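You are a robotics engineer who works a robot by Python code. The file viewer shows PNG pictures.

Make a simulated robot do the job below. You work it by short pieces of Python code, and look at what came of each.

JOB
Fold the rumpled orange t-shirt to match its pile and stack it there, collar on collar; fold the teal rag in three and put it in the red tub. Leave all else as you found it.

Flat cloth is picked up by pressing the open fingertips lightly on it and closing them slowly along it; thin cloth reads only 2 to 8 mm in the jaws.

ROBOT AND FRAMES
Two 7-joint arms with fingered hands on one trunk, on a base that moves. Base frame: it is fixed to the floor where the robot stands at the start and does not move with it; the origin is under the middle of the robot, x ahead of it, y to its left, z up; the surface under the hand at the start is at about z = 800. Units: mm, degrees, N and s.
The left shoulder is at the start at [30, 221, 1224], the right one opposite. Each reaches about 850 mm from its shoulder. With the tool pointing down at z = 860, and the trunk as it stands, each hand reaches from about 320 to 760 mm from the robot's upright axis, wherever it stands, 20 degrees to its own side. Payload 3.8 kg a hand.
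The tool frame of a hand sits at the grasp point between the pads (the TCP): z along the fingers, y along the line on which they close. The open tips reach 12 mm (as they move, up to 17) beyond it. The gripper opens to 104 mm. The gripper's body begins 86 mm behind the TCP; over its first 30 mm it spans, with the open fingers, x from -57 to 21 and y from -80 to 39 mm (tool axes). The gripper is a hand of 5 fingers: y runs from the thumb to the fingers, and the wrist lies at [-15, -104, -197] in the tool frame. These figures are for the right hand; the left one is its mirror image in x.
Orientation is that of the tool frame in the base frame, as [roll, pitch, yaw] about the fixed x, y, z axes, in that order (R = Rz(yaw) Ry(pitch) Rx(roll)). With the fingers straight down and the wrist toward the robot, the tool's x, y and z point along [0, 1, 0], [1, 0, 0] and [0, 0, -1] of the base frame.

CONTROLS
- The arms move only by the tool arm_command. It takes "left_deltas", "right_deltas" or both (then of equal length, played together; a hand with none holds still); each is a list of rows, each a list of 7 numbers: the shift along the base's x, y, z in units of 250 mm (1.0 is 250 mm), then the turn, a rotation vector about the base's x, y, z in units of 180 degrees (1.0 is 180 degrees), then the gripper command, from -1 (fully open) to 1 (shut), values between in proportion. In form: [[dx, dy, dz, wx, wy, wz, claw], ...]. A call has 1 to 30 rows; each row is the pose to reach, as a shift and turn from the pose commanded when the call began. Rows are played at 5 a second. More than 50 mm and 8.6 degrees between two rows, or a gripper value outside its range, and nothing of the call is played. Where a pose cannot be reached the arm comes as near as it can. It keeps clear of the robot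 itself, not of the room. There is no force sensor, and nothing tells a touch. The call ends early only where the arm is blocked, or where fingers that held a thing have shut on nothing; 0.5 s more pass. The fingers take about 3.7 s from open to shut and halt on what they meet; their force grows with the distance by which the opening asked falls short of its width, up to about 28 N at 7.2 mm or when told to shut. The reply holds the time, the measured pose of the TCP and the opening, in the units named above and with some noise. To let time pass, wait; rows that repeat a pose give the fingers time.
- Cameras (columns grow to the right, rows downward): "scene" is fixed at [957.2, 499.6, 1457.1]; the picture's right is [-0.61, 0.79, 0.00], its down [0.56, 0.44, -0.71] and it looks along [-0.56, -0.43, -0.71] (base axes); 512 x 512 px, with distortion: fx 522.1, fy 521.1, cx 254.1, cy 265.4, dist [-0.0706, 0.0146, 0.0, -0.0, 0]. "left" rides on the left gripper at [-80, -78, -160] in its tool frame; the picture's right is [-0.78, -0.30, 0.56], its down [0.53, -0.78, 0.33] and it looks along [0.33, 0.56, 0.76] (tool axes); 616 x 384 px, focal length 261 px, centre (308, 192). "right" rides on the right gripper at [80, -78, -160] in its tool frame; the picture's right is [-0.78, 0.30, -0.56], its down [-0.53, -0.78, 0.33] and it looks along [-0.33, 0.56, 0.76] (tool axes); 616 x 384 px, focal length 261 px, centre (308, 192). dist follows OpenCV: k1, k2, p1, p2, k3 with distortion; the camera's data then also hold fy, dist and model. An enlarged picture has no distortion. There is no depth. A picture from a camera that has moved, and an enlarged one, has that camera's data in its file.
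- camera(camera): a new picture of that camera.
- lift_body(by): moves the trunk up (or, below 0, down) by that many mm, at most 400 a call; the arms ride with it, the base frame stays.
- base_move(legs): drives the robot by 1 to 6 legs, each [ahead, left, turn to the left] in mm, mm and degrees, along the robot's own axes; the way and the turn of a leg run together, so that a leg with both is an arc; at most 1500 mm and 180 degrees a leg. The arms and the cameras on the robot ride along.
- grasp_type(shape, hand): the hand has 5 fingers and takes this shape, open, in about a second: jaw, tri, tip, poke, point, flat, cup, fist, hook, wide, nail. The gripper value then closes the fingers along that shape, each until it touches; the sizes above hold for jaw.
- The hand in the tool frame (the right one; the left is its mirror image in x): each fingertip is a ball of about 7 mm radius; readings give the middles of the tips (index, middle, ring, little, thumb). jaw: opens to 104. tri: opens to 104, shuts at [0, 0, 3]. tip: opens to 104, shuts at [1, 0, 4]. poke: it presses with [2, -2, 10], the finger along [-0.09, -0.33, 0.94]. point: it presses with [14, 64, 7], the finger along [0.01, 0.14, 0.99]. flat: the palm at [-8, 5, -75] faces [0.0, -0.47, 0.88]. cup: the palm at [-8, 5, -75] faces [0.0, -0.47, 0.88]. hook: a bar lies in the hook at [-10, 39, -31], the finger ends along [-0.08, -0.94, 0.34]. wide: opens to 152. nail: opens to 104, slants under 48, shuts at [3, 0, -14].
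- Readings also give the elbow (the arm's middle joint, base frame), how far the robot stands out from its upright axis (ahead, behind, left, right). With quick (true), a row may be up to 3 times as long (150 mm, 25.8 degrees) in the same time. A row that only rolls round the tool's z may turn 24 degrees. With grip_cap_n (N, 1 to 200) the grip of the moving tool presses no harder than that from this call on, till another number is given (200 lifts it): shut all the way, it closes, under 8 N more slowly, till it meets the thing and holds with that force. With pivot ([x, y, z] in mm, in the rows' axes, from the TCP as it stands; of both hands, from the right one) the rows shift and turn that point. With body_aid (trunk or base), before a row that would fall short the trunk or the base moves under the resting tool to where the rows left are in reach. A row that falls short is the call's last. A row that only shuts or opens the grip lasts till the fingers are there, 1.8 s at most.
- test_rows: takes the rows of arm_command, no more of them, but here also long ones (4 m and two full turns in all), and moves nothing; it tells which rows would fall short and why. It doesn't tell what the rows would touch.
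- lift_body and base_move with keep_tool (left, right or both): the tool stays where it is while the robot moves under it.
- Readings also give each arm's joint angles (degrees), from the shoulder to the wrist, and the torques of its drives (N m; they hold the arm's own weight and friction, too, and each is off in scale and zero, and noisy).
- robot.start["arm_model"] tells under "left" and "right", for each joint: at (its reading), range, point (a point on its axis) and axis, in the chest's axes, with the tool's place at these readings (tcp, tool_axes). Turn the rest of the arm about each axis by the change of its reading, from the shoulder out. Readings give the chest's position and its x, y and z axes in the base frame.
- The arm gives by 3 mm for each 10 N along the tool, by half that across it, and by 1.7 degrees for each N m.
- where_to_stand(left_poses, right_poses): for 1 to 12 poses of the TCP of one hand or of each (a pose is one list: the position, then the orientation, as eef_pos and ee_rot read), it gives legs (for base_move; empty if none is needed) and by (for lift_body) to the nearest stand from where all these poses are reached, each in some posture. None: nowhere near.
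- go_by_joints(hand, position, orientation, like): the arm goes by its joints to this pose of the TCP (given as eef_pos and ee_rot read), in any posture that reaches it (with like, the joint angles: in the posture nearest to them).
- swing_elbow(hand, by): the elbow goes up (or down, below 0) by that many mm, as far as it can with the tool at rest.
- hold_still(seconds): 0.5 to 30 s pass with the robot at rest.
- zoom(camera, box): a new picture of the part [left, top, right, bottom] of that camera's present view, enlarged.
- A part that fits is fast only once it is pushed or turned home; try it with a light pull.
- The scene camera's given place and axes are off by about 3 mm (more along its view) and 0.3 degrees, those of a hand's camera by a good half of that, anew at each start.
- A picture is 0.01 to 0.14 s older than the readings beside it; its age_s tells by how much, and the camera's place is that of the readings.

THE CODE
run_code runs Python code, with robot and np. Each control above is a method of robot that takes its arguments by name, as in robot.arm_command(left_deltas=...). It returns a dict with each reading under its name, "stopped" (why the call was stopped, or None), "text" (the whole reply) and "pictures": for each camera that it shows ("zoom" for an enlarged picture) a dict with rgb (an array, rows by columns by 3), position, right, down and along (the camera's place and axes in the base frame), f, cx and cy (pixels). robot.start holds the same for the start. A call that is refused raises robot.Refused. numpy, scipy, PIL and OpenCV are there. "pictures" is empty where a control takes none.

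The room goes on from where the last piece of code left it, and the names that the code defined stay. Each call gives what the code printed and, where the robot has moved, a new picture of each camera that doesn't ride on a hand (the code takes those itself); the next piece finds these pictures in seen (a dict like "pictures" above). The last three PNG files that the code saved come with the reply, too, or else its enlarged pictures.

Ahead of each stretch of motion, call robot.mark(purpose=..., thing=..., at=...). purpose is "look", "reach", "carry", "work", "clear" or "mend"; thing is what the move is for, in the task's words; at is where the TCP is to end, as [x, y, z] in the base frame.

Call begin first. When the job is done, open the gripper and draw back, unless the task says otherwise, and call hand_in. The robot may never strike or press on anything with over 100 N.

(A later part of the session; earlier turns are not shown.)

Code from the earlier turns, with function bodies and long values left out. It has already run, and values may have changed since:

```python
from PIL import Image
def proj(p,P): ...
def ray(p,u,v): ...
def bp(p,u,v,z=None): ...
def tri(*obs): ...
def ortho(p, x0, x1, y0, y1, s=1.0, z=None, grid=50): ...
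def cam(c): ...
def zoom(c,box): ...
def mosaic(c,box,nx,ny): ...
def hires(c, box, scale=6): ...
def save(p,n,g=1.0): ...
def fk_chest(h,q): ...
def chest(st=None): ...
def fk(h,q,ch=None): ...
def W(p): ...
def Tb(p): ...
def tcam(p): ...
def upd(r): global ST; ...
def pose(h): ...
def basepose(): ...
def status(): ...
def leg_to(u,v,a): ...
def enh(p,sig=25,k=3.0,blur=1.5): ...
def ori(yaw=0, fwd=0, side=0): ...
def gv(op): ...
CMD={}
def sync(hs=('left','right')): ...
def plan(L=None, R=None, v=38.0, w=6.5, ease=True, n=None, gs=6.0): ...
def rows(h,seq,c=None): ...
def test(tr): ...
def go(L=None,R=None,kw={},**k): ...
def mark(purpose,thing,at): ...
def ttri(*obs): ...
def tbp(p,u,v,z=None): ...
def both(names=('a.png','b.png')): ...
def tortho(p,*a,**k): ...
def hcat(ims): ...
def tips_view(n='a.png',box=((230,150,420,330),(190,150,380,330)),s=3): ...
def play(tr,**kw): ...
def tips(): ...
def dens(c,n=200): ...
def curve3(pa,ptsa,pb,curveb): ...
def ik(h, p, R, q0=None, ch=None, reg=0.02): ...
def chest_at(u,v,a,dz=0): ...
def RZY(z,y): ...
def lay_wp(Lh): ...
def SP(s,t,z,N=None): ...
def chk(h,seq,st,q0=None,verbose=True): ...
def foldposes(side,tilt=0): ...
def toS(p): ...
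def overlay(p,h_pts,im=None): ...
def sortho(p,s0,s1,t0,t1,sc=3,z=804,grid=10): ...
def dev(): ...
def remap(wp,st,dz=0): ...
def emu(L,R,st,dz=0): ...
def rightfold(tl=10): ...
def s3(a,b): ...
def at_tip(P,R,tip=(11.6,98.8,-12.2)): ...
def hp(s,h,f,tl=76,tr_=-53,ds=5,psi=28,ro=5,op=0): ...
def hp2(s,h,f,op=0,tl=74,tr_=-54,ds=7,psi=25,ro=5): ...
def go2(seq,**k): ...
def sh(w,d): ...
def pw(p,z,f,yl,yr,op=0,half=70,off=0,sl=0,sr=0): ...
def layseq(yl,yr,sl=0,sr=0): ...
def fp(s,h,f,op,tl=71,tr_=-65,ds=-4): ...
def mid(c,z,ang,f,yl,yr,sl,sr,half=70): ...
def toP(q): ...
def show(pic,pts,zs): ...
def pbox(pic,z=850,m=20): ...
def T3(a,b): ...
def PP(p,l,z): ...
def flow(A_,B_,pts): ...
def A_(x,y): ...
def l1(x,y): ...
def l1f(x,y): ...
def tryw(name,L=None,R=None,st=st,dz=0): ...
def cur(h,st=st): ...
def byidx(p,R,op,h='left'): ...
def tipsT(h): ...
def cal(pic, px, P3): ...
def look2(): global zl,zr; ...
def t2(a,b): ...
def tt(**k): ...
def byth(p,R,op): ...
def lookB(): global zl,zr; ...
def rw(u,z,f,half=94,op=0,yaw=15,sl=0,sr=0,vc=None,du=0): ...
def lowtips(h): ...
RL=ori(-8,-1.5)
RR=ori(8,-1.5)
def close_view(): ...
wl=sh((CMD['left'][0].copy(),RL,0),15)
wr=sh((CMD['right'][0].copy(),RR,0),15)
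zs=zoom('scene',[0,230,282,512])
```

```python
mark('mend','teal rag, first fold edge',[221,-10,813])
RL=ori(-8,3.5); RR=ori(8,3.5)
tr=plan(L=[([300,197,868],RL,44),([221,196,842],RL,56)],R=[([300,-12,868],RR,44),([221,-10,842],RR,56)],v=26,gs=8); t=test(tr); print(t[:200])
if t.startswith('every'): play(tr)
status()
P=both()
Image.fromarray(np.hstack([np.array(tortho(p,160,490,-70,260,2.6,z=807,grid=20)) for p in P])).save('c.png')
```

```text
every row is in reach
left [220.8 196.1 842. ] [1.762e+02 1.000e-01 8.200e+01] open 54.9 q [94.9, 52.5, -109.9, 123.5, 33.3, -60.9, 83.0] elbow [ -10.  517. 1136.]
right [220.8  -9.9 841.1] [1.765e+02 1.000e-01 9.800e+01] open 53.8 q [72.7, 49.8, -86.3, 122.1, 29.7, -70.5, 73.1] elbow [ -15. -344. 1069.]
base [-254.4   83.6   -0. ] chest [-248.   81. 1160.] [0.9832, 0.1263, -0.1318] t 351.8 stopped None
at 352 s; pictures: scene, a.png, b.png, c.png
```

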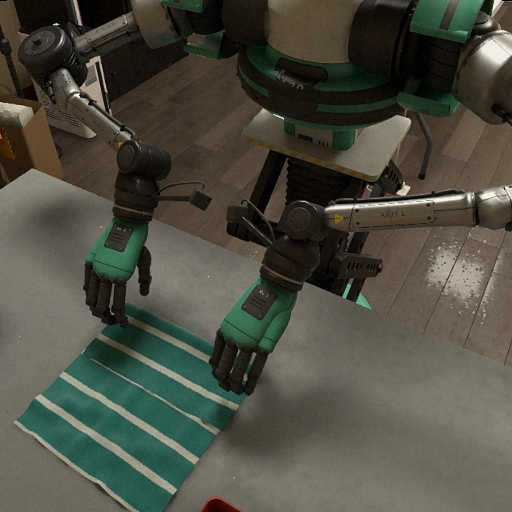

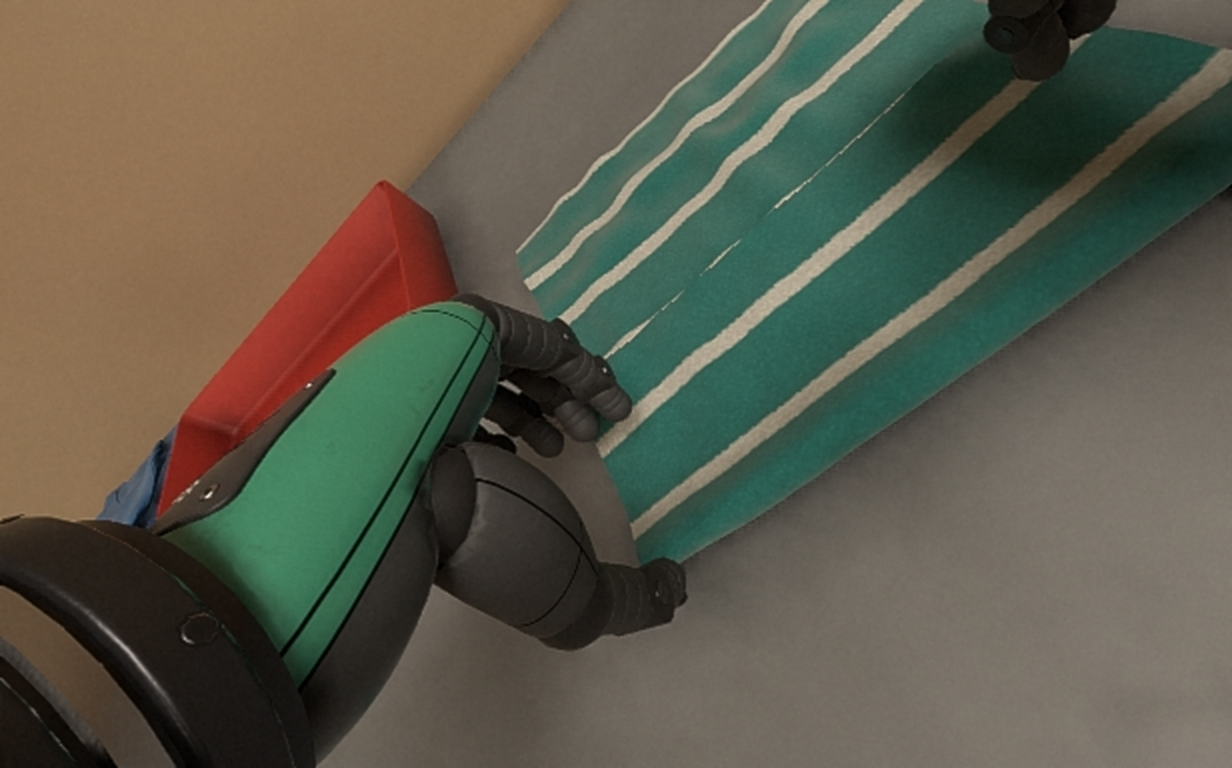

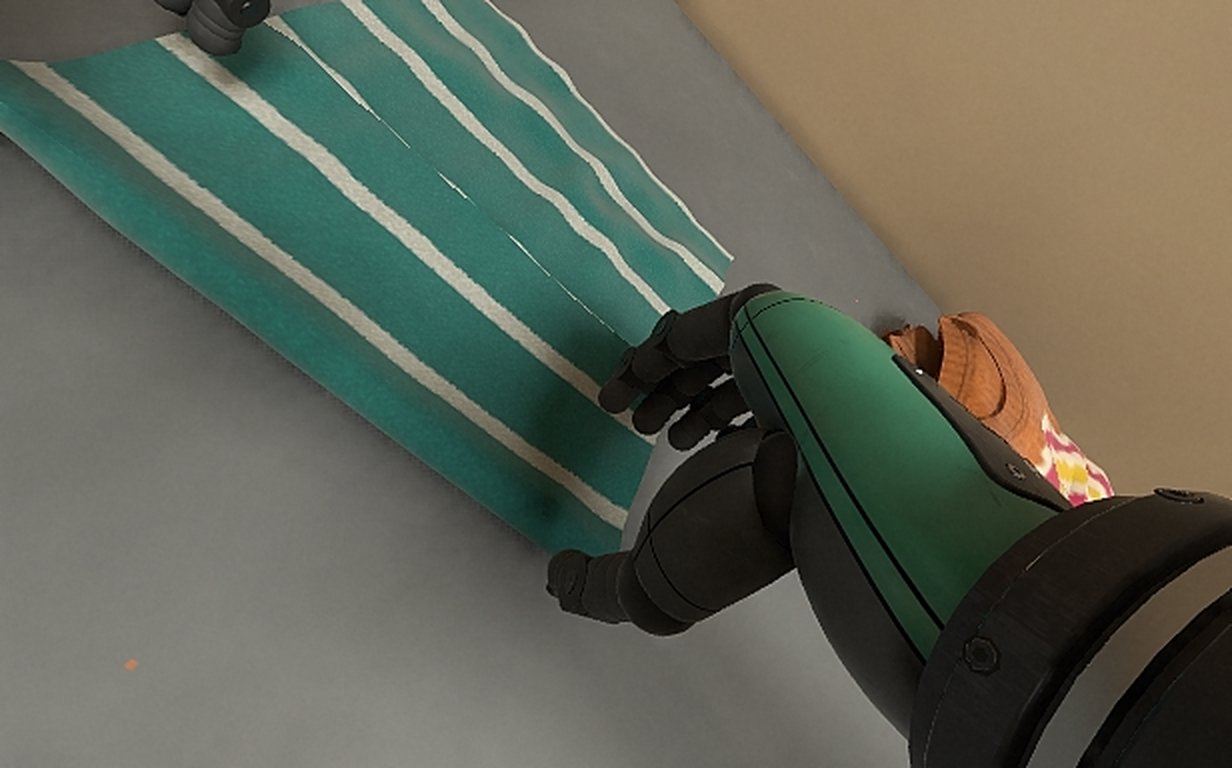

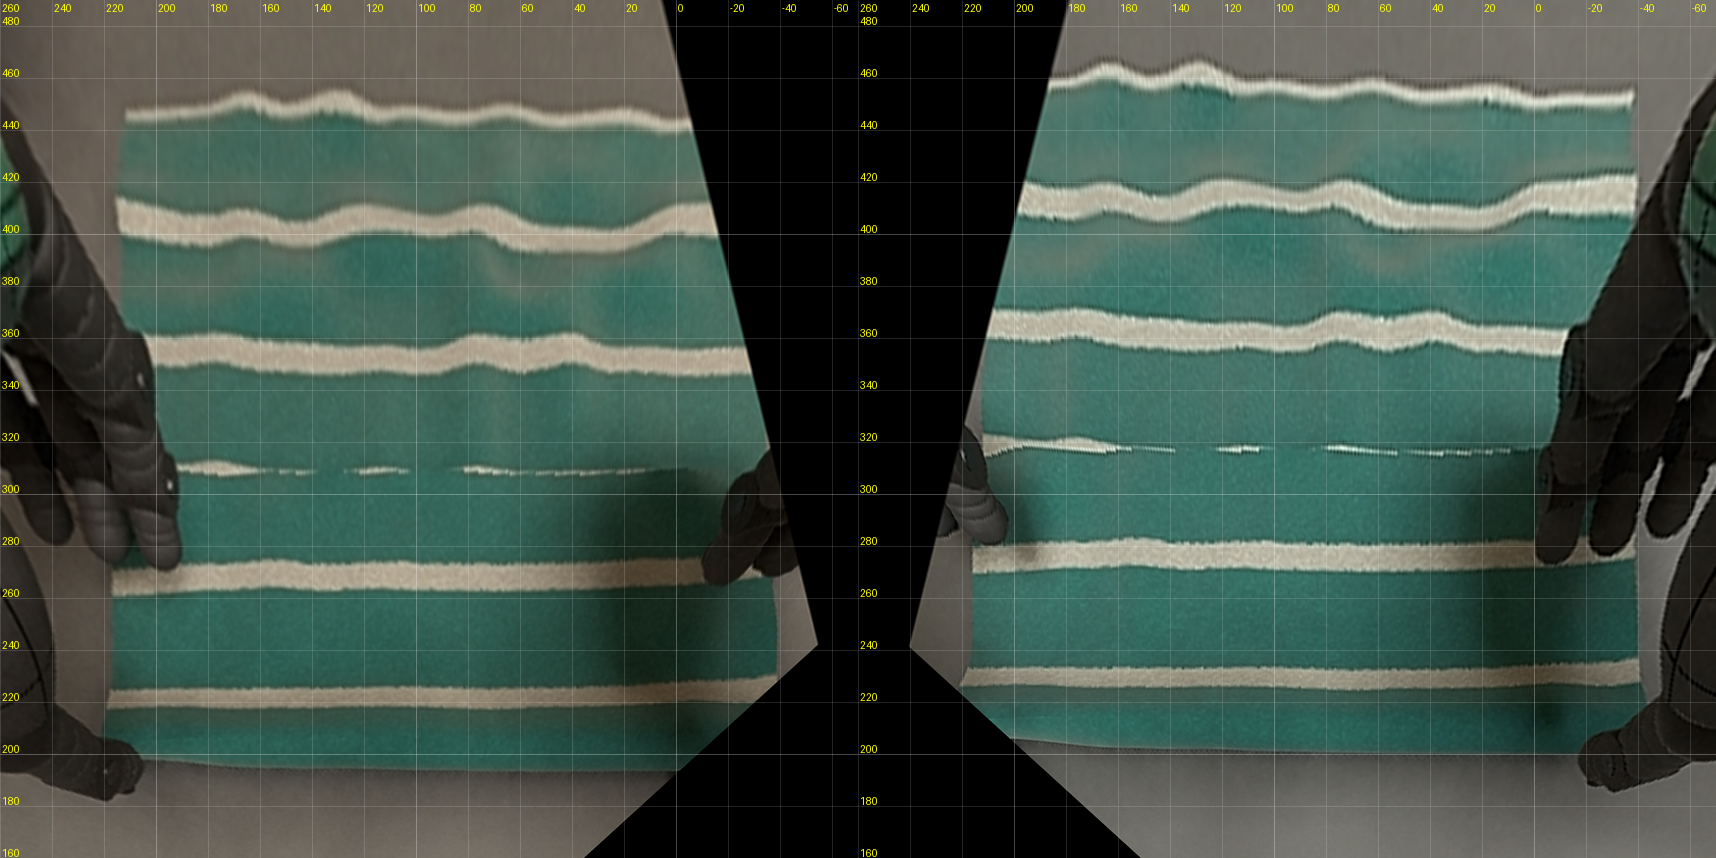

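```python
go2([(([221,195,822],RL,56),([223,-16,822],RR,56)),(([221,195,812.5],RL,56),([223,-16,812],RR,56))],v=10)
lowtips('left');lowtips('right')
def at(p,yaw,d,f,op,dz=0):
    return (np.array(p,float)+d*np.array([np.cos(np.radians(yaw)),np.sin(np.radians(yaw)),0])+[0,0,dz],ori(yaw,f),op)
pl=[221,195,812.5]; pr=[223,-16,812]
play(plan(L=[at(pl,-8,11,6,28)],R=[at(pr,8,11,6,28)],gs=4,ease=False))
lowtips('left');lowtips('right')
close_view()
```

```text
left dev [-0.3 -0.5  2.9] open 56.0 [[254.3, 183.9, 813.8], [257.6, 201.2, 814.2], [260.1, 215.3, 817.7], [186.0, 199.9, 810.4]]
right dev [0.2 0.4 4. ] open 55.7 [[257.5, -4.2, 814.4], [260.0, -21.3, 814.1], [262.6, -38.8, 817.4], [187.5, -22.1, 810.9]]
left dev [ 0.7 -0.4  1.1] open 18.2 [[246.8, 186.5, 812.4], [250.2, 201.9, 811.4], [247.2, 217.8, 815.3], [221.8, 193.4, 811.2]]
right dev [0.5 0.5 1.7] open 18.5 [[250.8, -5.9, 812.4], [253.4, -23.2, 812.3], [251.3, -39.0, 815.2], [226.6, -13.7, 811.2]]
at 356 s; pictures: scene, a.png
```

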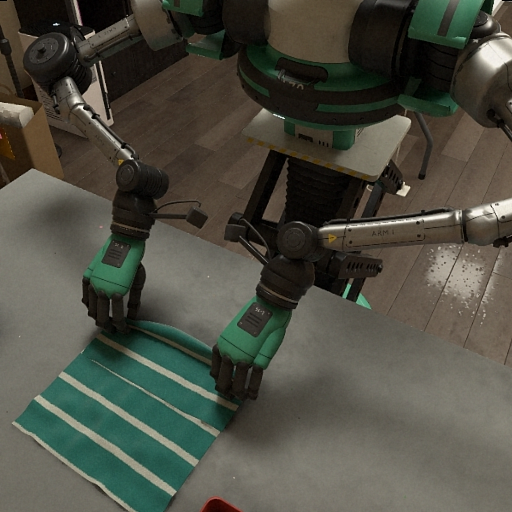

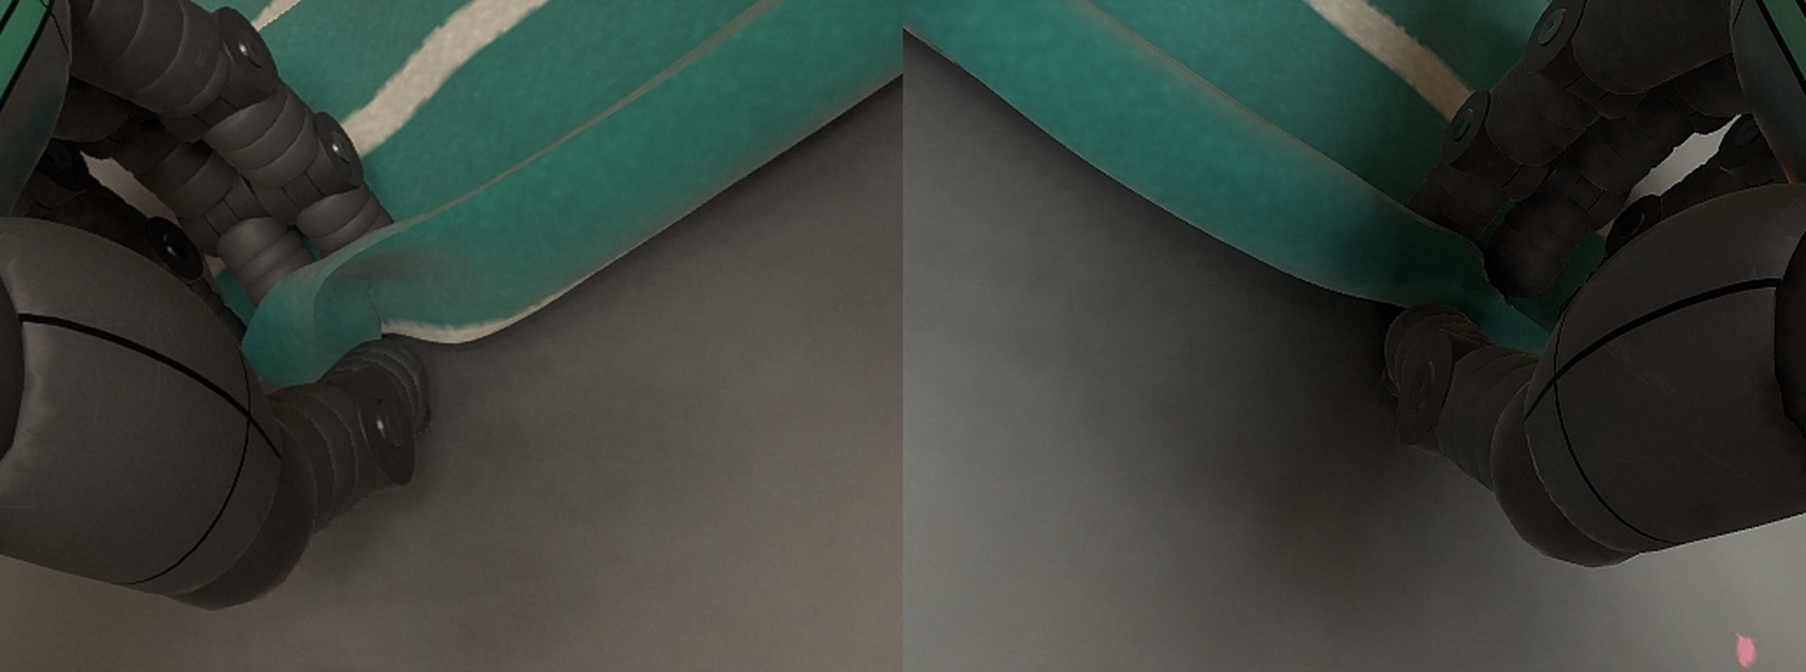

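```python
def cross_view():
    out=[]
    for c,h in (('left','right'),('right','left')):
        p=cam(c); q=proj(p,W(pose(h)[0]+[0,0,5])); x,y=int(q[0]),int(max(q[1],42))
        x=min(max(x,68),548); z=zoom(c,[x-66,y-41,x+66,y+41]); out.append((255*(z['rgb']/255.)**0.6).astype(np.uint8))
    Image.fromarray(np.hstack(out)).resize((1848,576),Image.LANCZOS).save('b.png')
cross_view()
a=zoom('left',[280,205,370,275]); b=zoom('right',[246,205,336,275])
Image.fromarray((255*(np.hstack([a['rgb'],b['rgb']])/255.)**0.55).astype(np.uint8)).resize((1848,576),Image.LANCZOS).save('a.png')
```

```text
at 356 s; pictures: b.png, a.png
```

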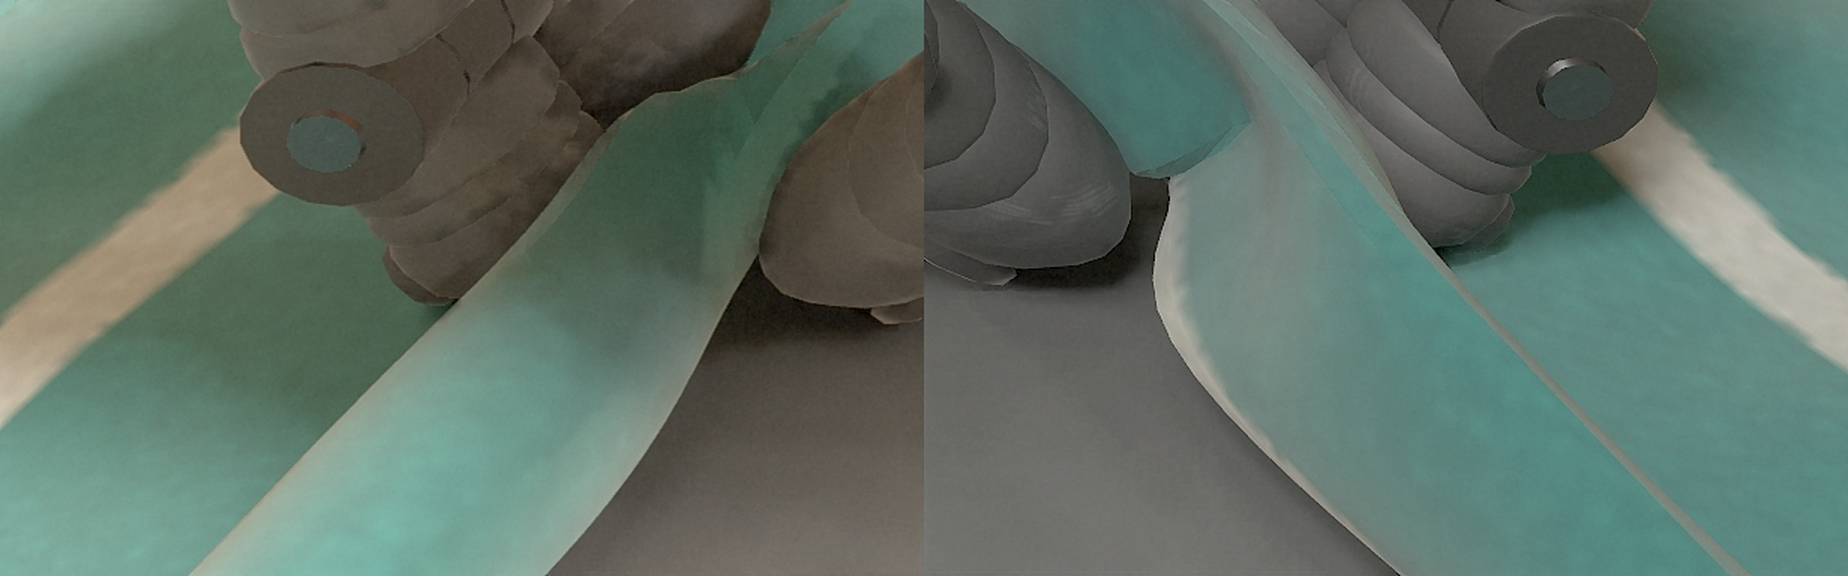

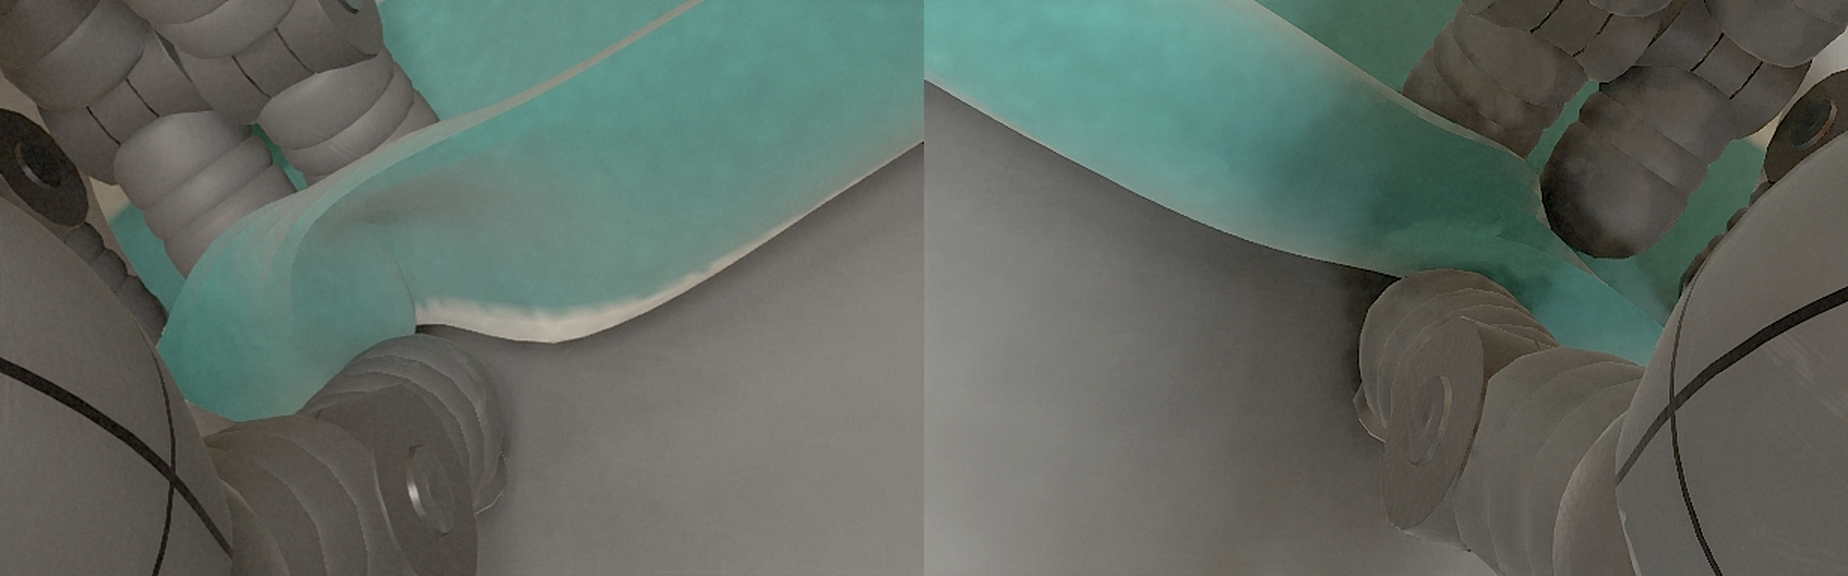

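```python
play(plan(L=[at(pl,-8,13,8,0,-0.5)],R=[at(pr,8,12,8,0,-0.5)],gs=5,ease=False))
lowtips('left');lowtips('right')
mark('work','teal rag, second fold',[430,-14,832])
go2([(at(pl,-8,24,2,0,42),at(pr,8,23,2,0,42))],v=12)
lowtips('left');lowtips('right')
P=both(); zs=zoom('scene',[0,230,282,512]); Image.fromarray((255*(zs['rgb']/255.)**0.8).astype(np.uint8)).resize((1024,1024),Image.LANCZOS).save('c.png')
```

```text
left dev [ 0.1 -0.3  1. ] open 8.4 [[244.7, 182.4, 810.6], [246.7, 200.8, 811.6], [244.9, 218.5, 814.1], [231.4, 190.9, 813.9]]
right dev [ 0.5 -0.1  2.3] open 5.6 [[244.1, -1.3, 811.2], [245.7, -23.6, 813.8], [246.4, -40.3, 814.6], [235.1, -12.5, 813.9]]
left dev [ 0.1 -0.9 -0.5] open 3.4 [[257.4, 187.0, 850.5], [255.7, 200.2, 849.8], [252.4, 216.6, 854.0], [242.5, 190.9, 853.1]]
right dev [ 0.   0.7 -0.5] open 0.8 [[256.6, -5.6, 848.5], [261.3, -23.7, 848.3], [252.5, -40.3, 853.9], [251.2, -17.5, 855.7]]
at 360 s; pictures: scene, a.png, b.png, c.png
```

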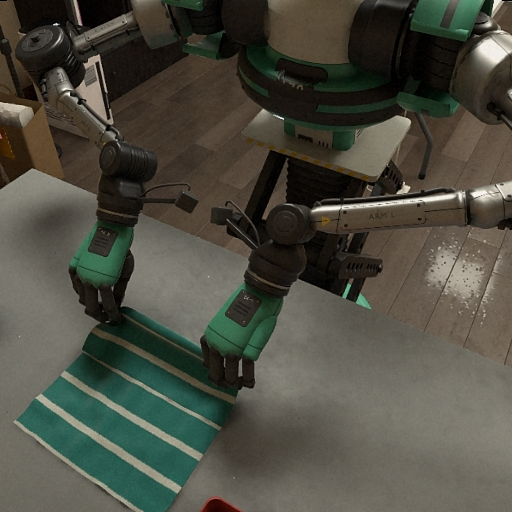

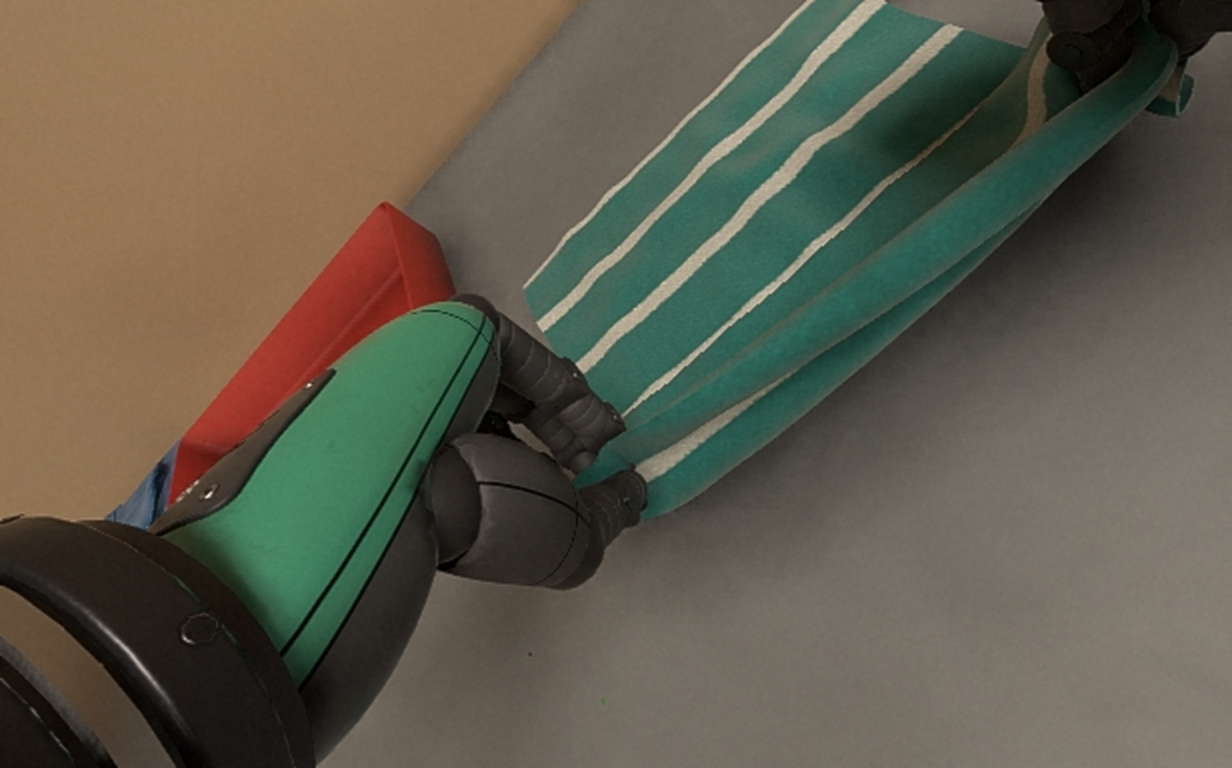

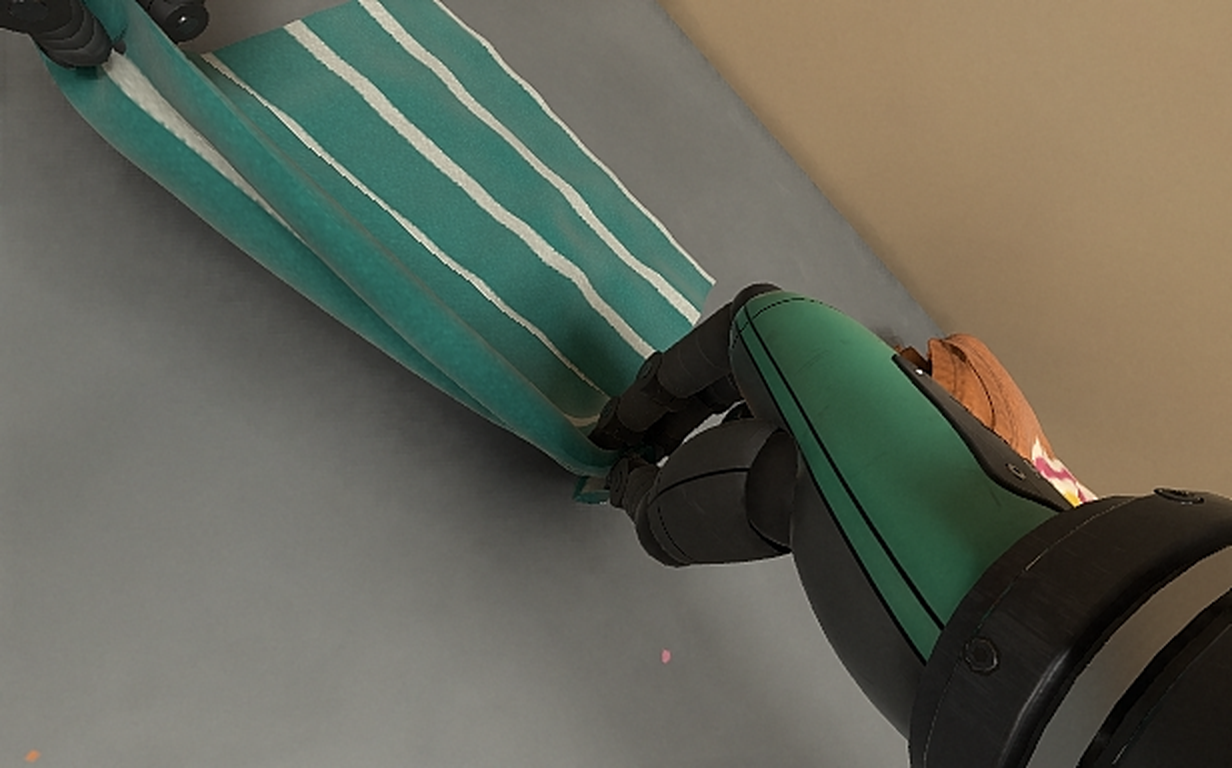

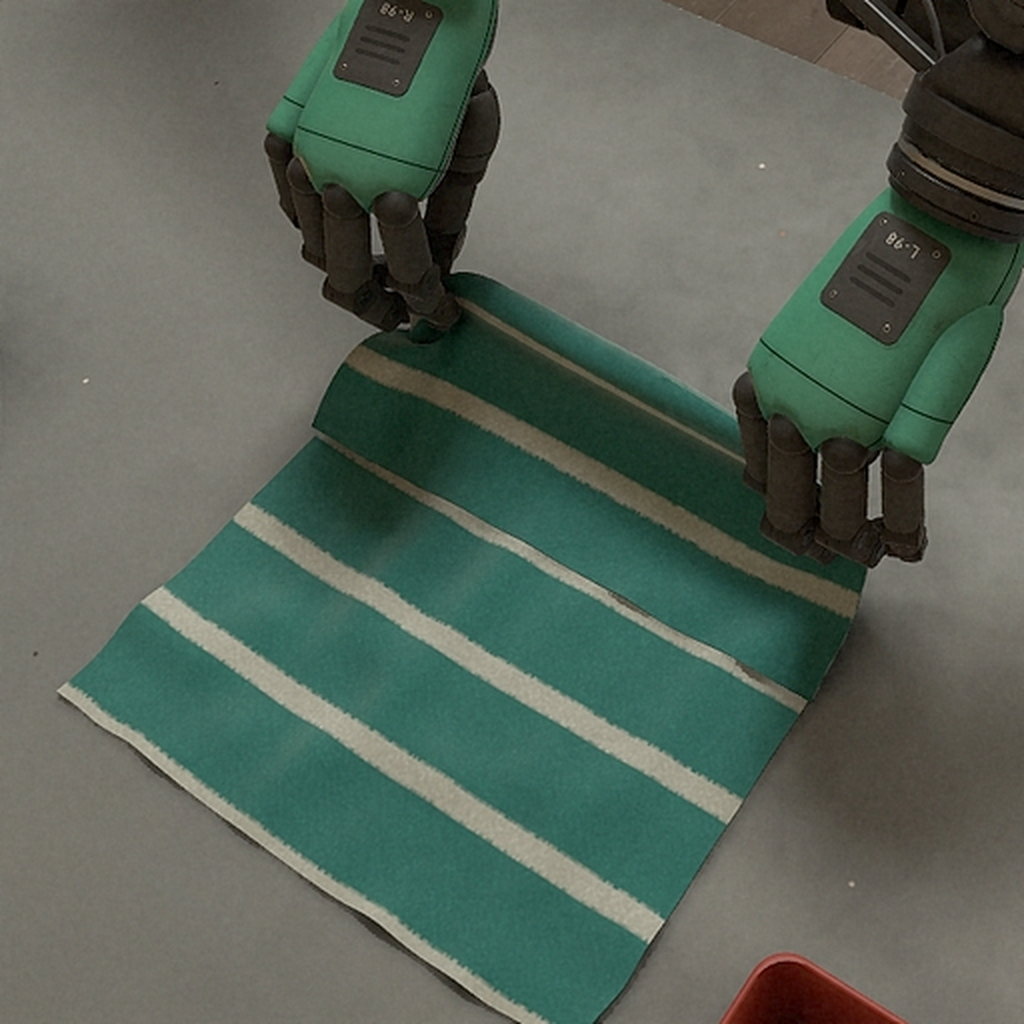

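```python
cross_view()
zs=zoom('scene',[105,290,245,400]); Image.fromarray((255*(zs['rgb']/255.)**0.6).astype(np.uint8)).resize((1024,1024),Image.LANCZOS).save('c.png')
a=zoom('left',[270,150,430,280]); b=zoom('right',[186,150,346,280])
Image.fromarray((255*(np.hstack([a['rgb'],b['rgb']])/255.)**0.6).astype(np.uint8)).resize((1848,576),Image.LANCZOS).save('a.png')
```

```text
at 360 s; pictures: b.png, c.png, a.png
```

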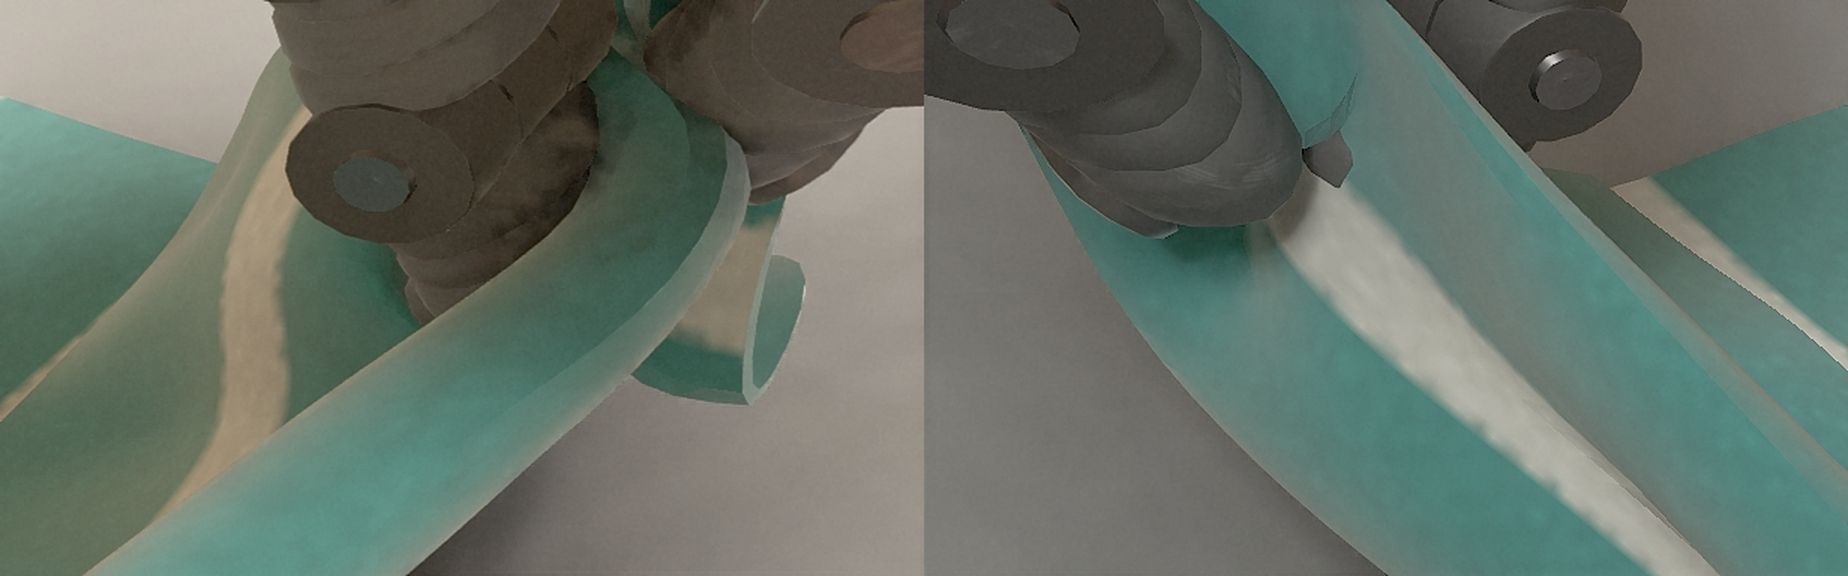

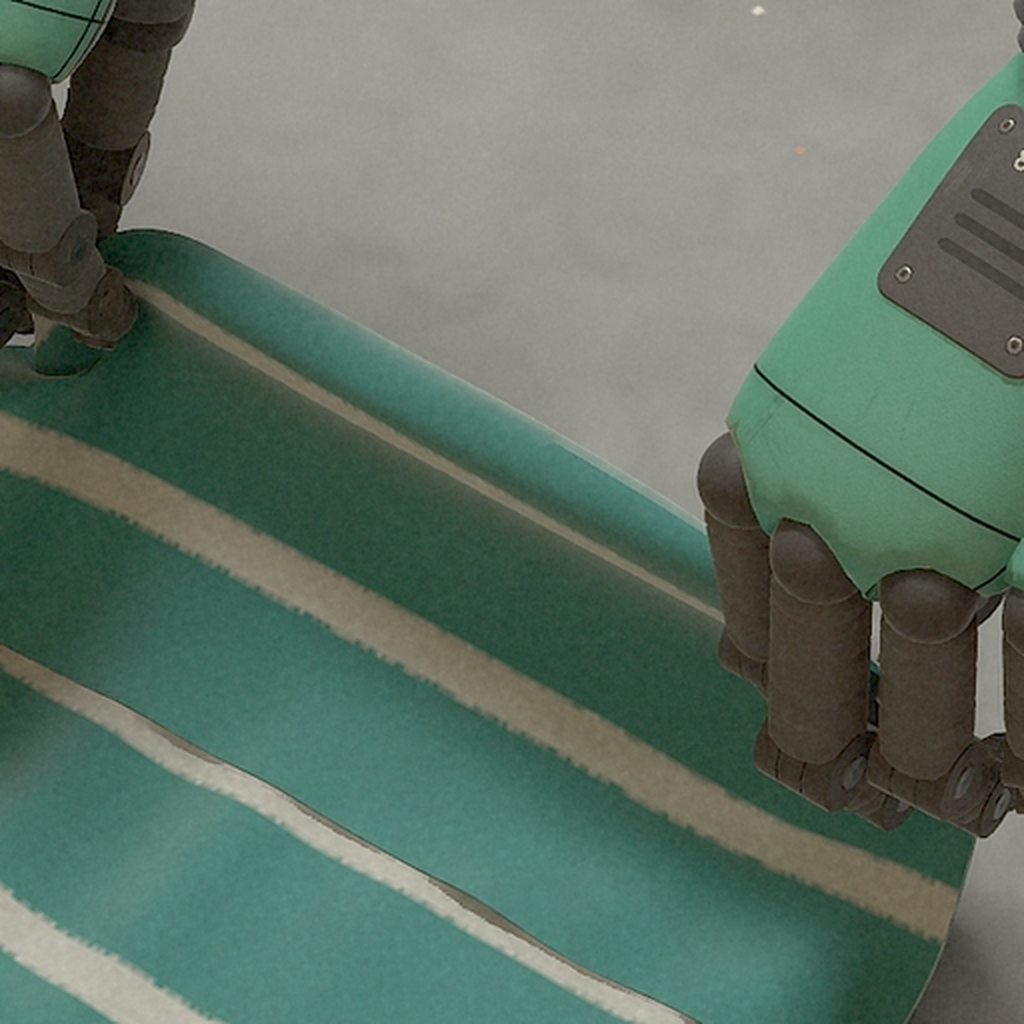

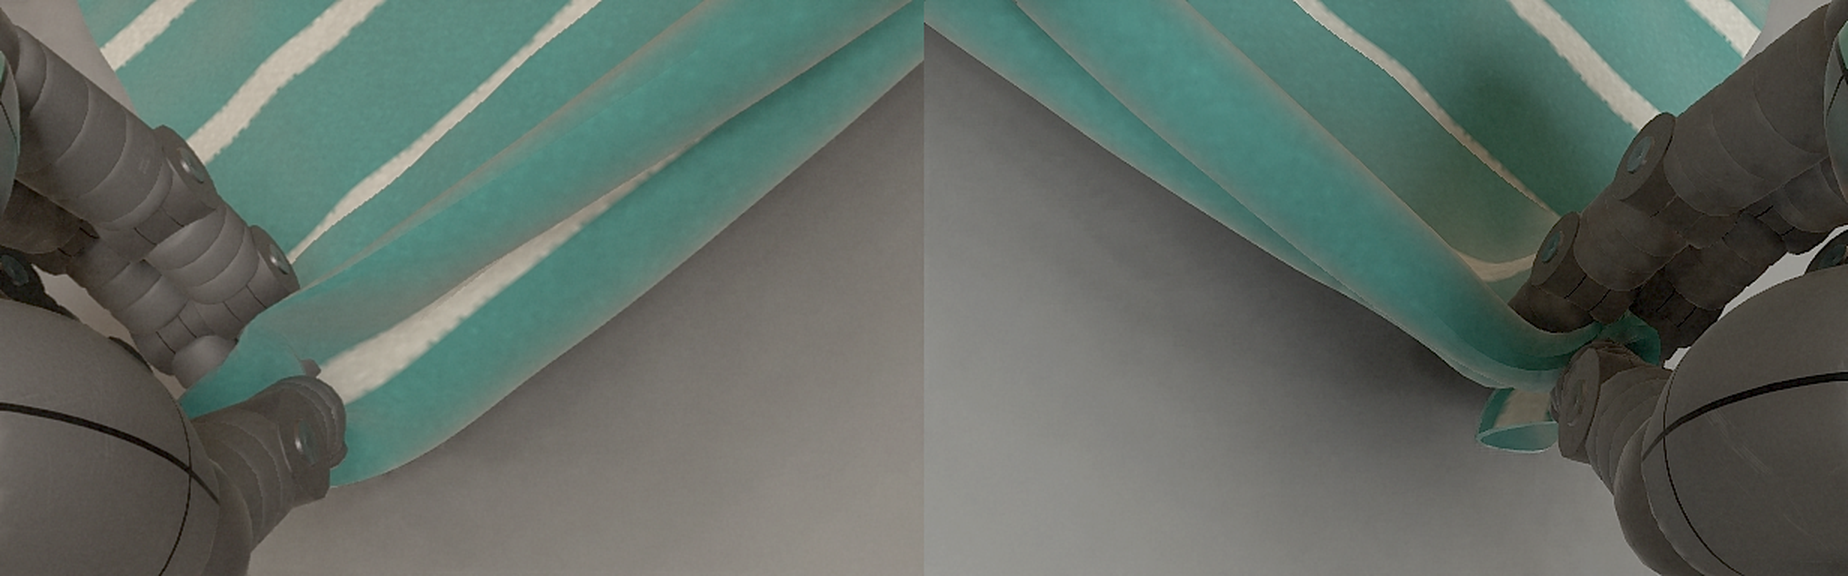

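```python
def rr(u,z,f,op=0,vl=191.5,vr=-13,yaw=8): return ([u,vl,z],ori(-yaw,f),op),([u+1,vr,z],ori(yaw,f),op)
go2([rr(280,880,-4),rr(320,895,-10),rr(356,892,-16),rr(400,866,-22),rr(426,836,-25)],v=17)
lowtips('left');lowtips('right')
P=both(); zs=zoom('scene',[0,280,232,512]); Image.fromarray((255*(zs['rgb']/255.)**0.8).astype(np.uint8)).resize((1024,1024),Image.LANCZOS).save('c.png')
```

```text
left hand would fall short: row 14, 15 (row 14: the arm is stretched; short by 11.0 mm and 1.0 degrees; the last pose is in reach with the trunk moved by -150.0 mm; with body_aid the robot looks for a place from which the rows are in reach)
right hand would fall short: row 14, 15 (row 14: the arm is stretched; short by 13.0 mm and 1.0 degrees; the last pose is in reach with the trunk moved by -150.0 mm; with body_aid the robot looks for a place from which the rows are in reach)
left dev [ 0.1 -0.9 -0.5] open 3.4 [[257.4, 187.0, 850.5], [255.7, 200.2, 849.8], [252.4, 216.6, 854.0], [242.5, 190.9, 853.1]]
right dev [ 0.   0.7 -0.5] open 0.8 [[256.6, -5.6, 848.5], [261.3, -23.7, 848.3], [252.5, -40.3, 853.9], [251.2, -17.5, 855.7]]
at 360 s; pictures: scene, a.png, b.png, c.png
```

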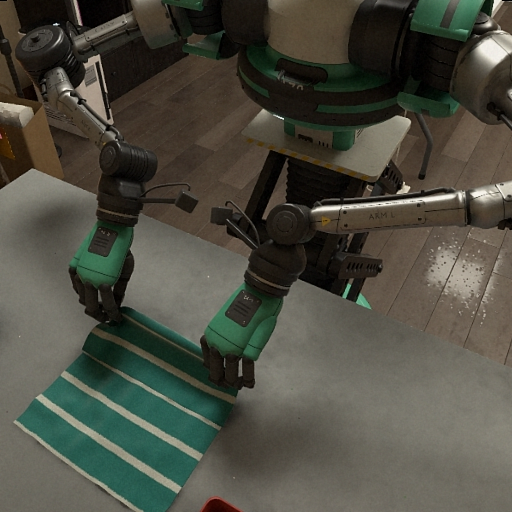

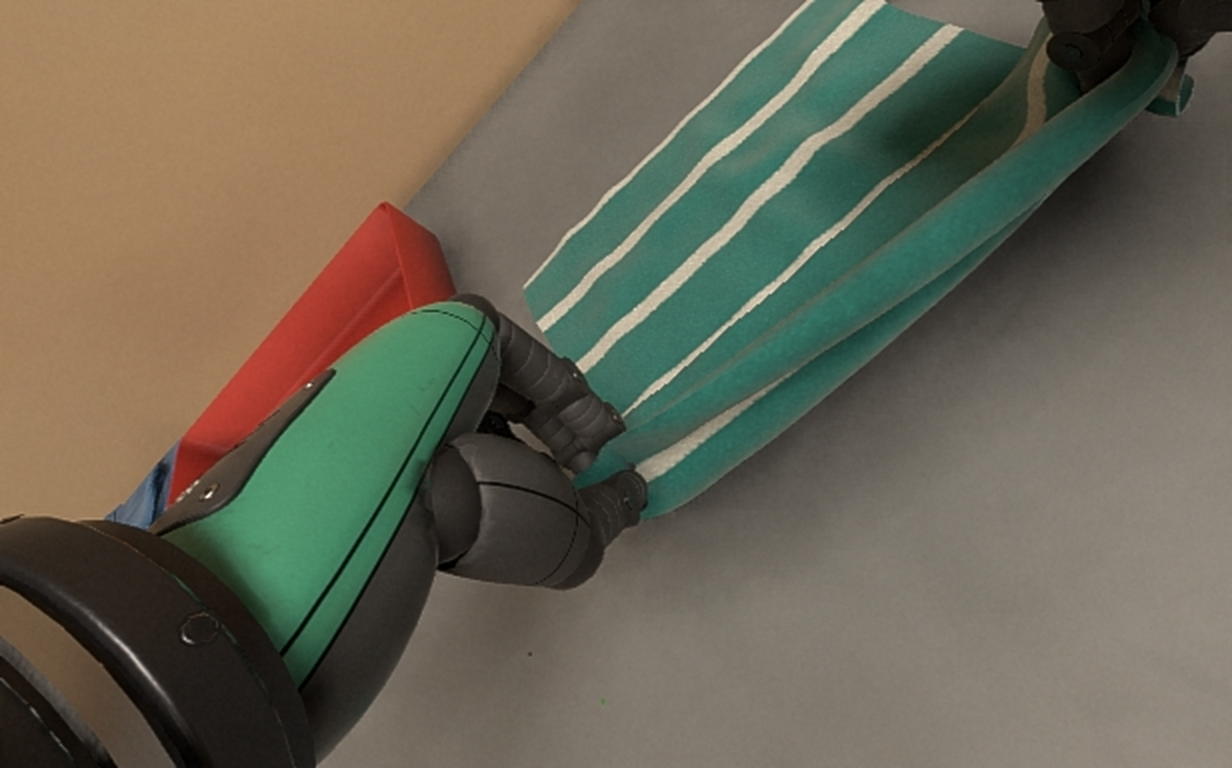

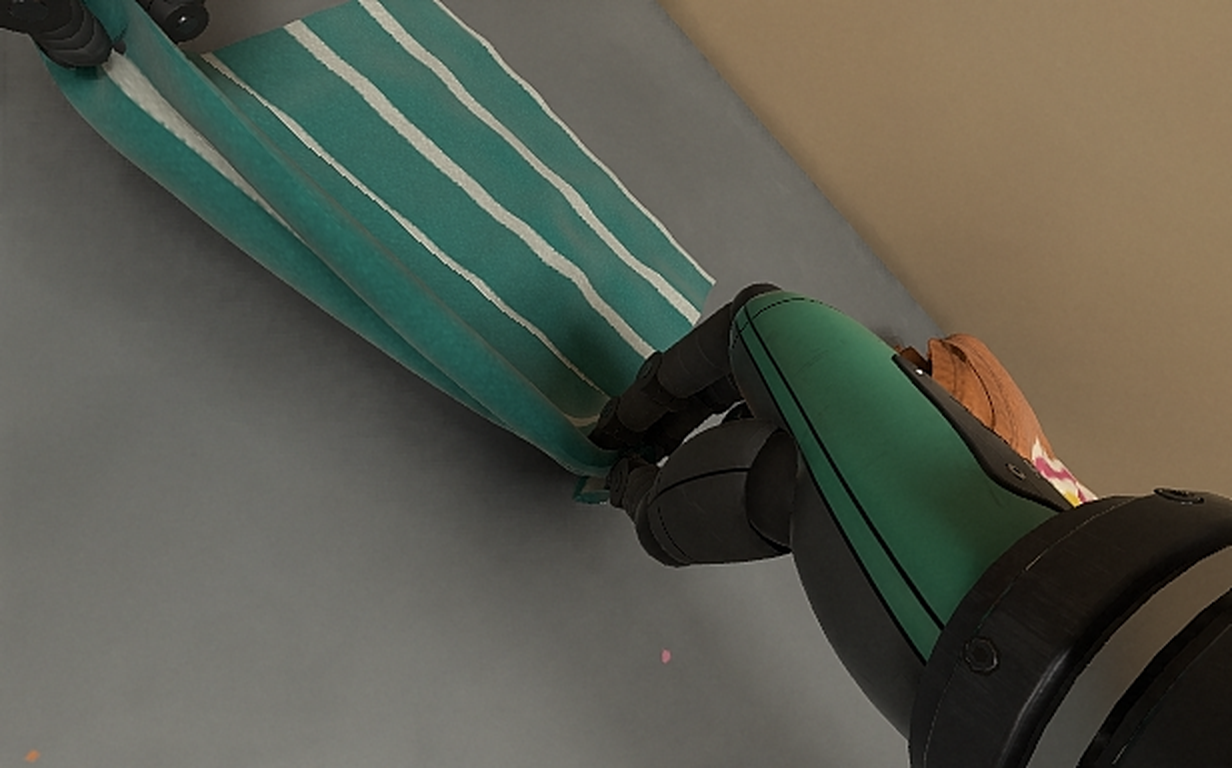

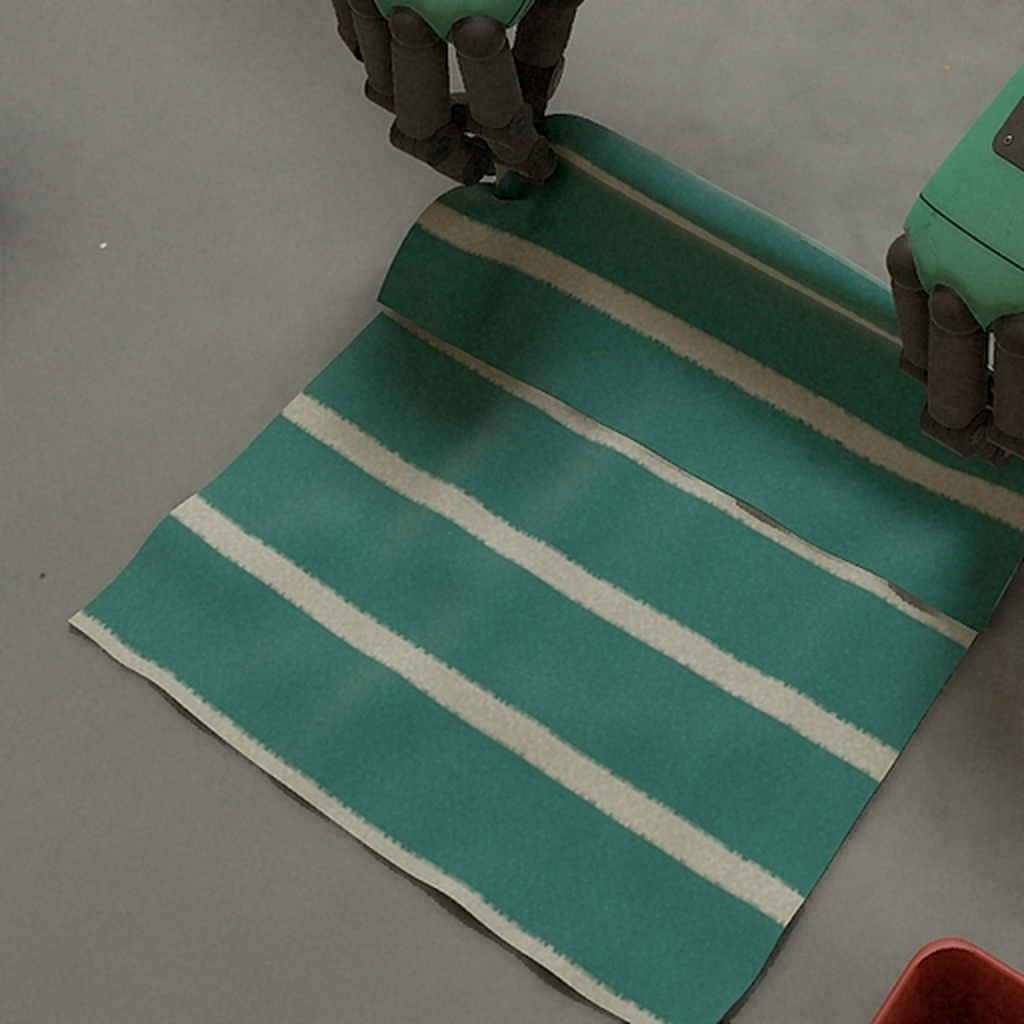

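```python
go2([rr(280,880,-3),rr(320,895,-8),rr(356,892,-12),rr(400,866,-15),rr(426,836,-16)],v=17)
lowtips('left');lowtips('right')
P=both(); zs=zoom('scene',[0,280,232,512]); Image.fromarray((255*(zs['rgb']/255.)**0.8).astype(np.uint8)).resize((1024,1024),Image.LANCZOS).save('c.png')
```

```text
left dev [-0.3 -1.3 -0.5] open 3.4 [[436.5, 186.7, 828.1], [434.8, 200.3, 829.8], [433.0, 216.0, 834.3], [423.2, 190.4, 835.4]]
right dev [-0.4  0.4 -0.9] open 0.6 [[435.2, -6.3, 826.7], [439.8, -24.4, 825.8], [433.3, -40.7, 834.5], [432.8, -16.9, 836.0]]
at 364 s; pictures: scene, a.png, b.png, c.png
```

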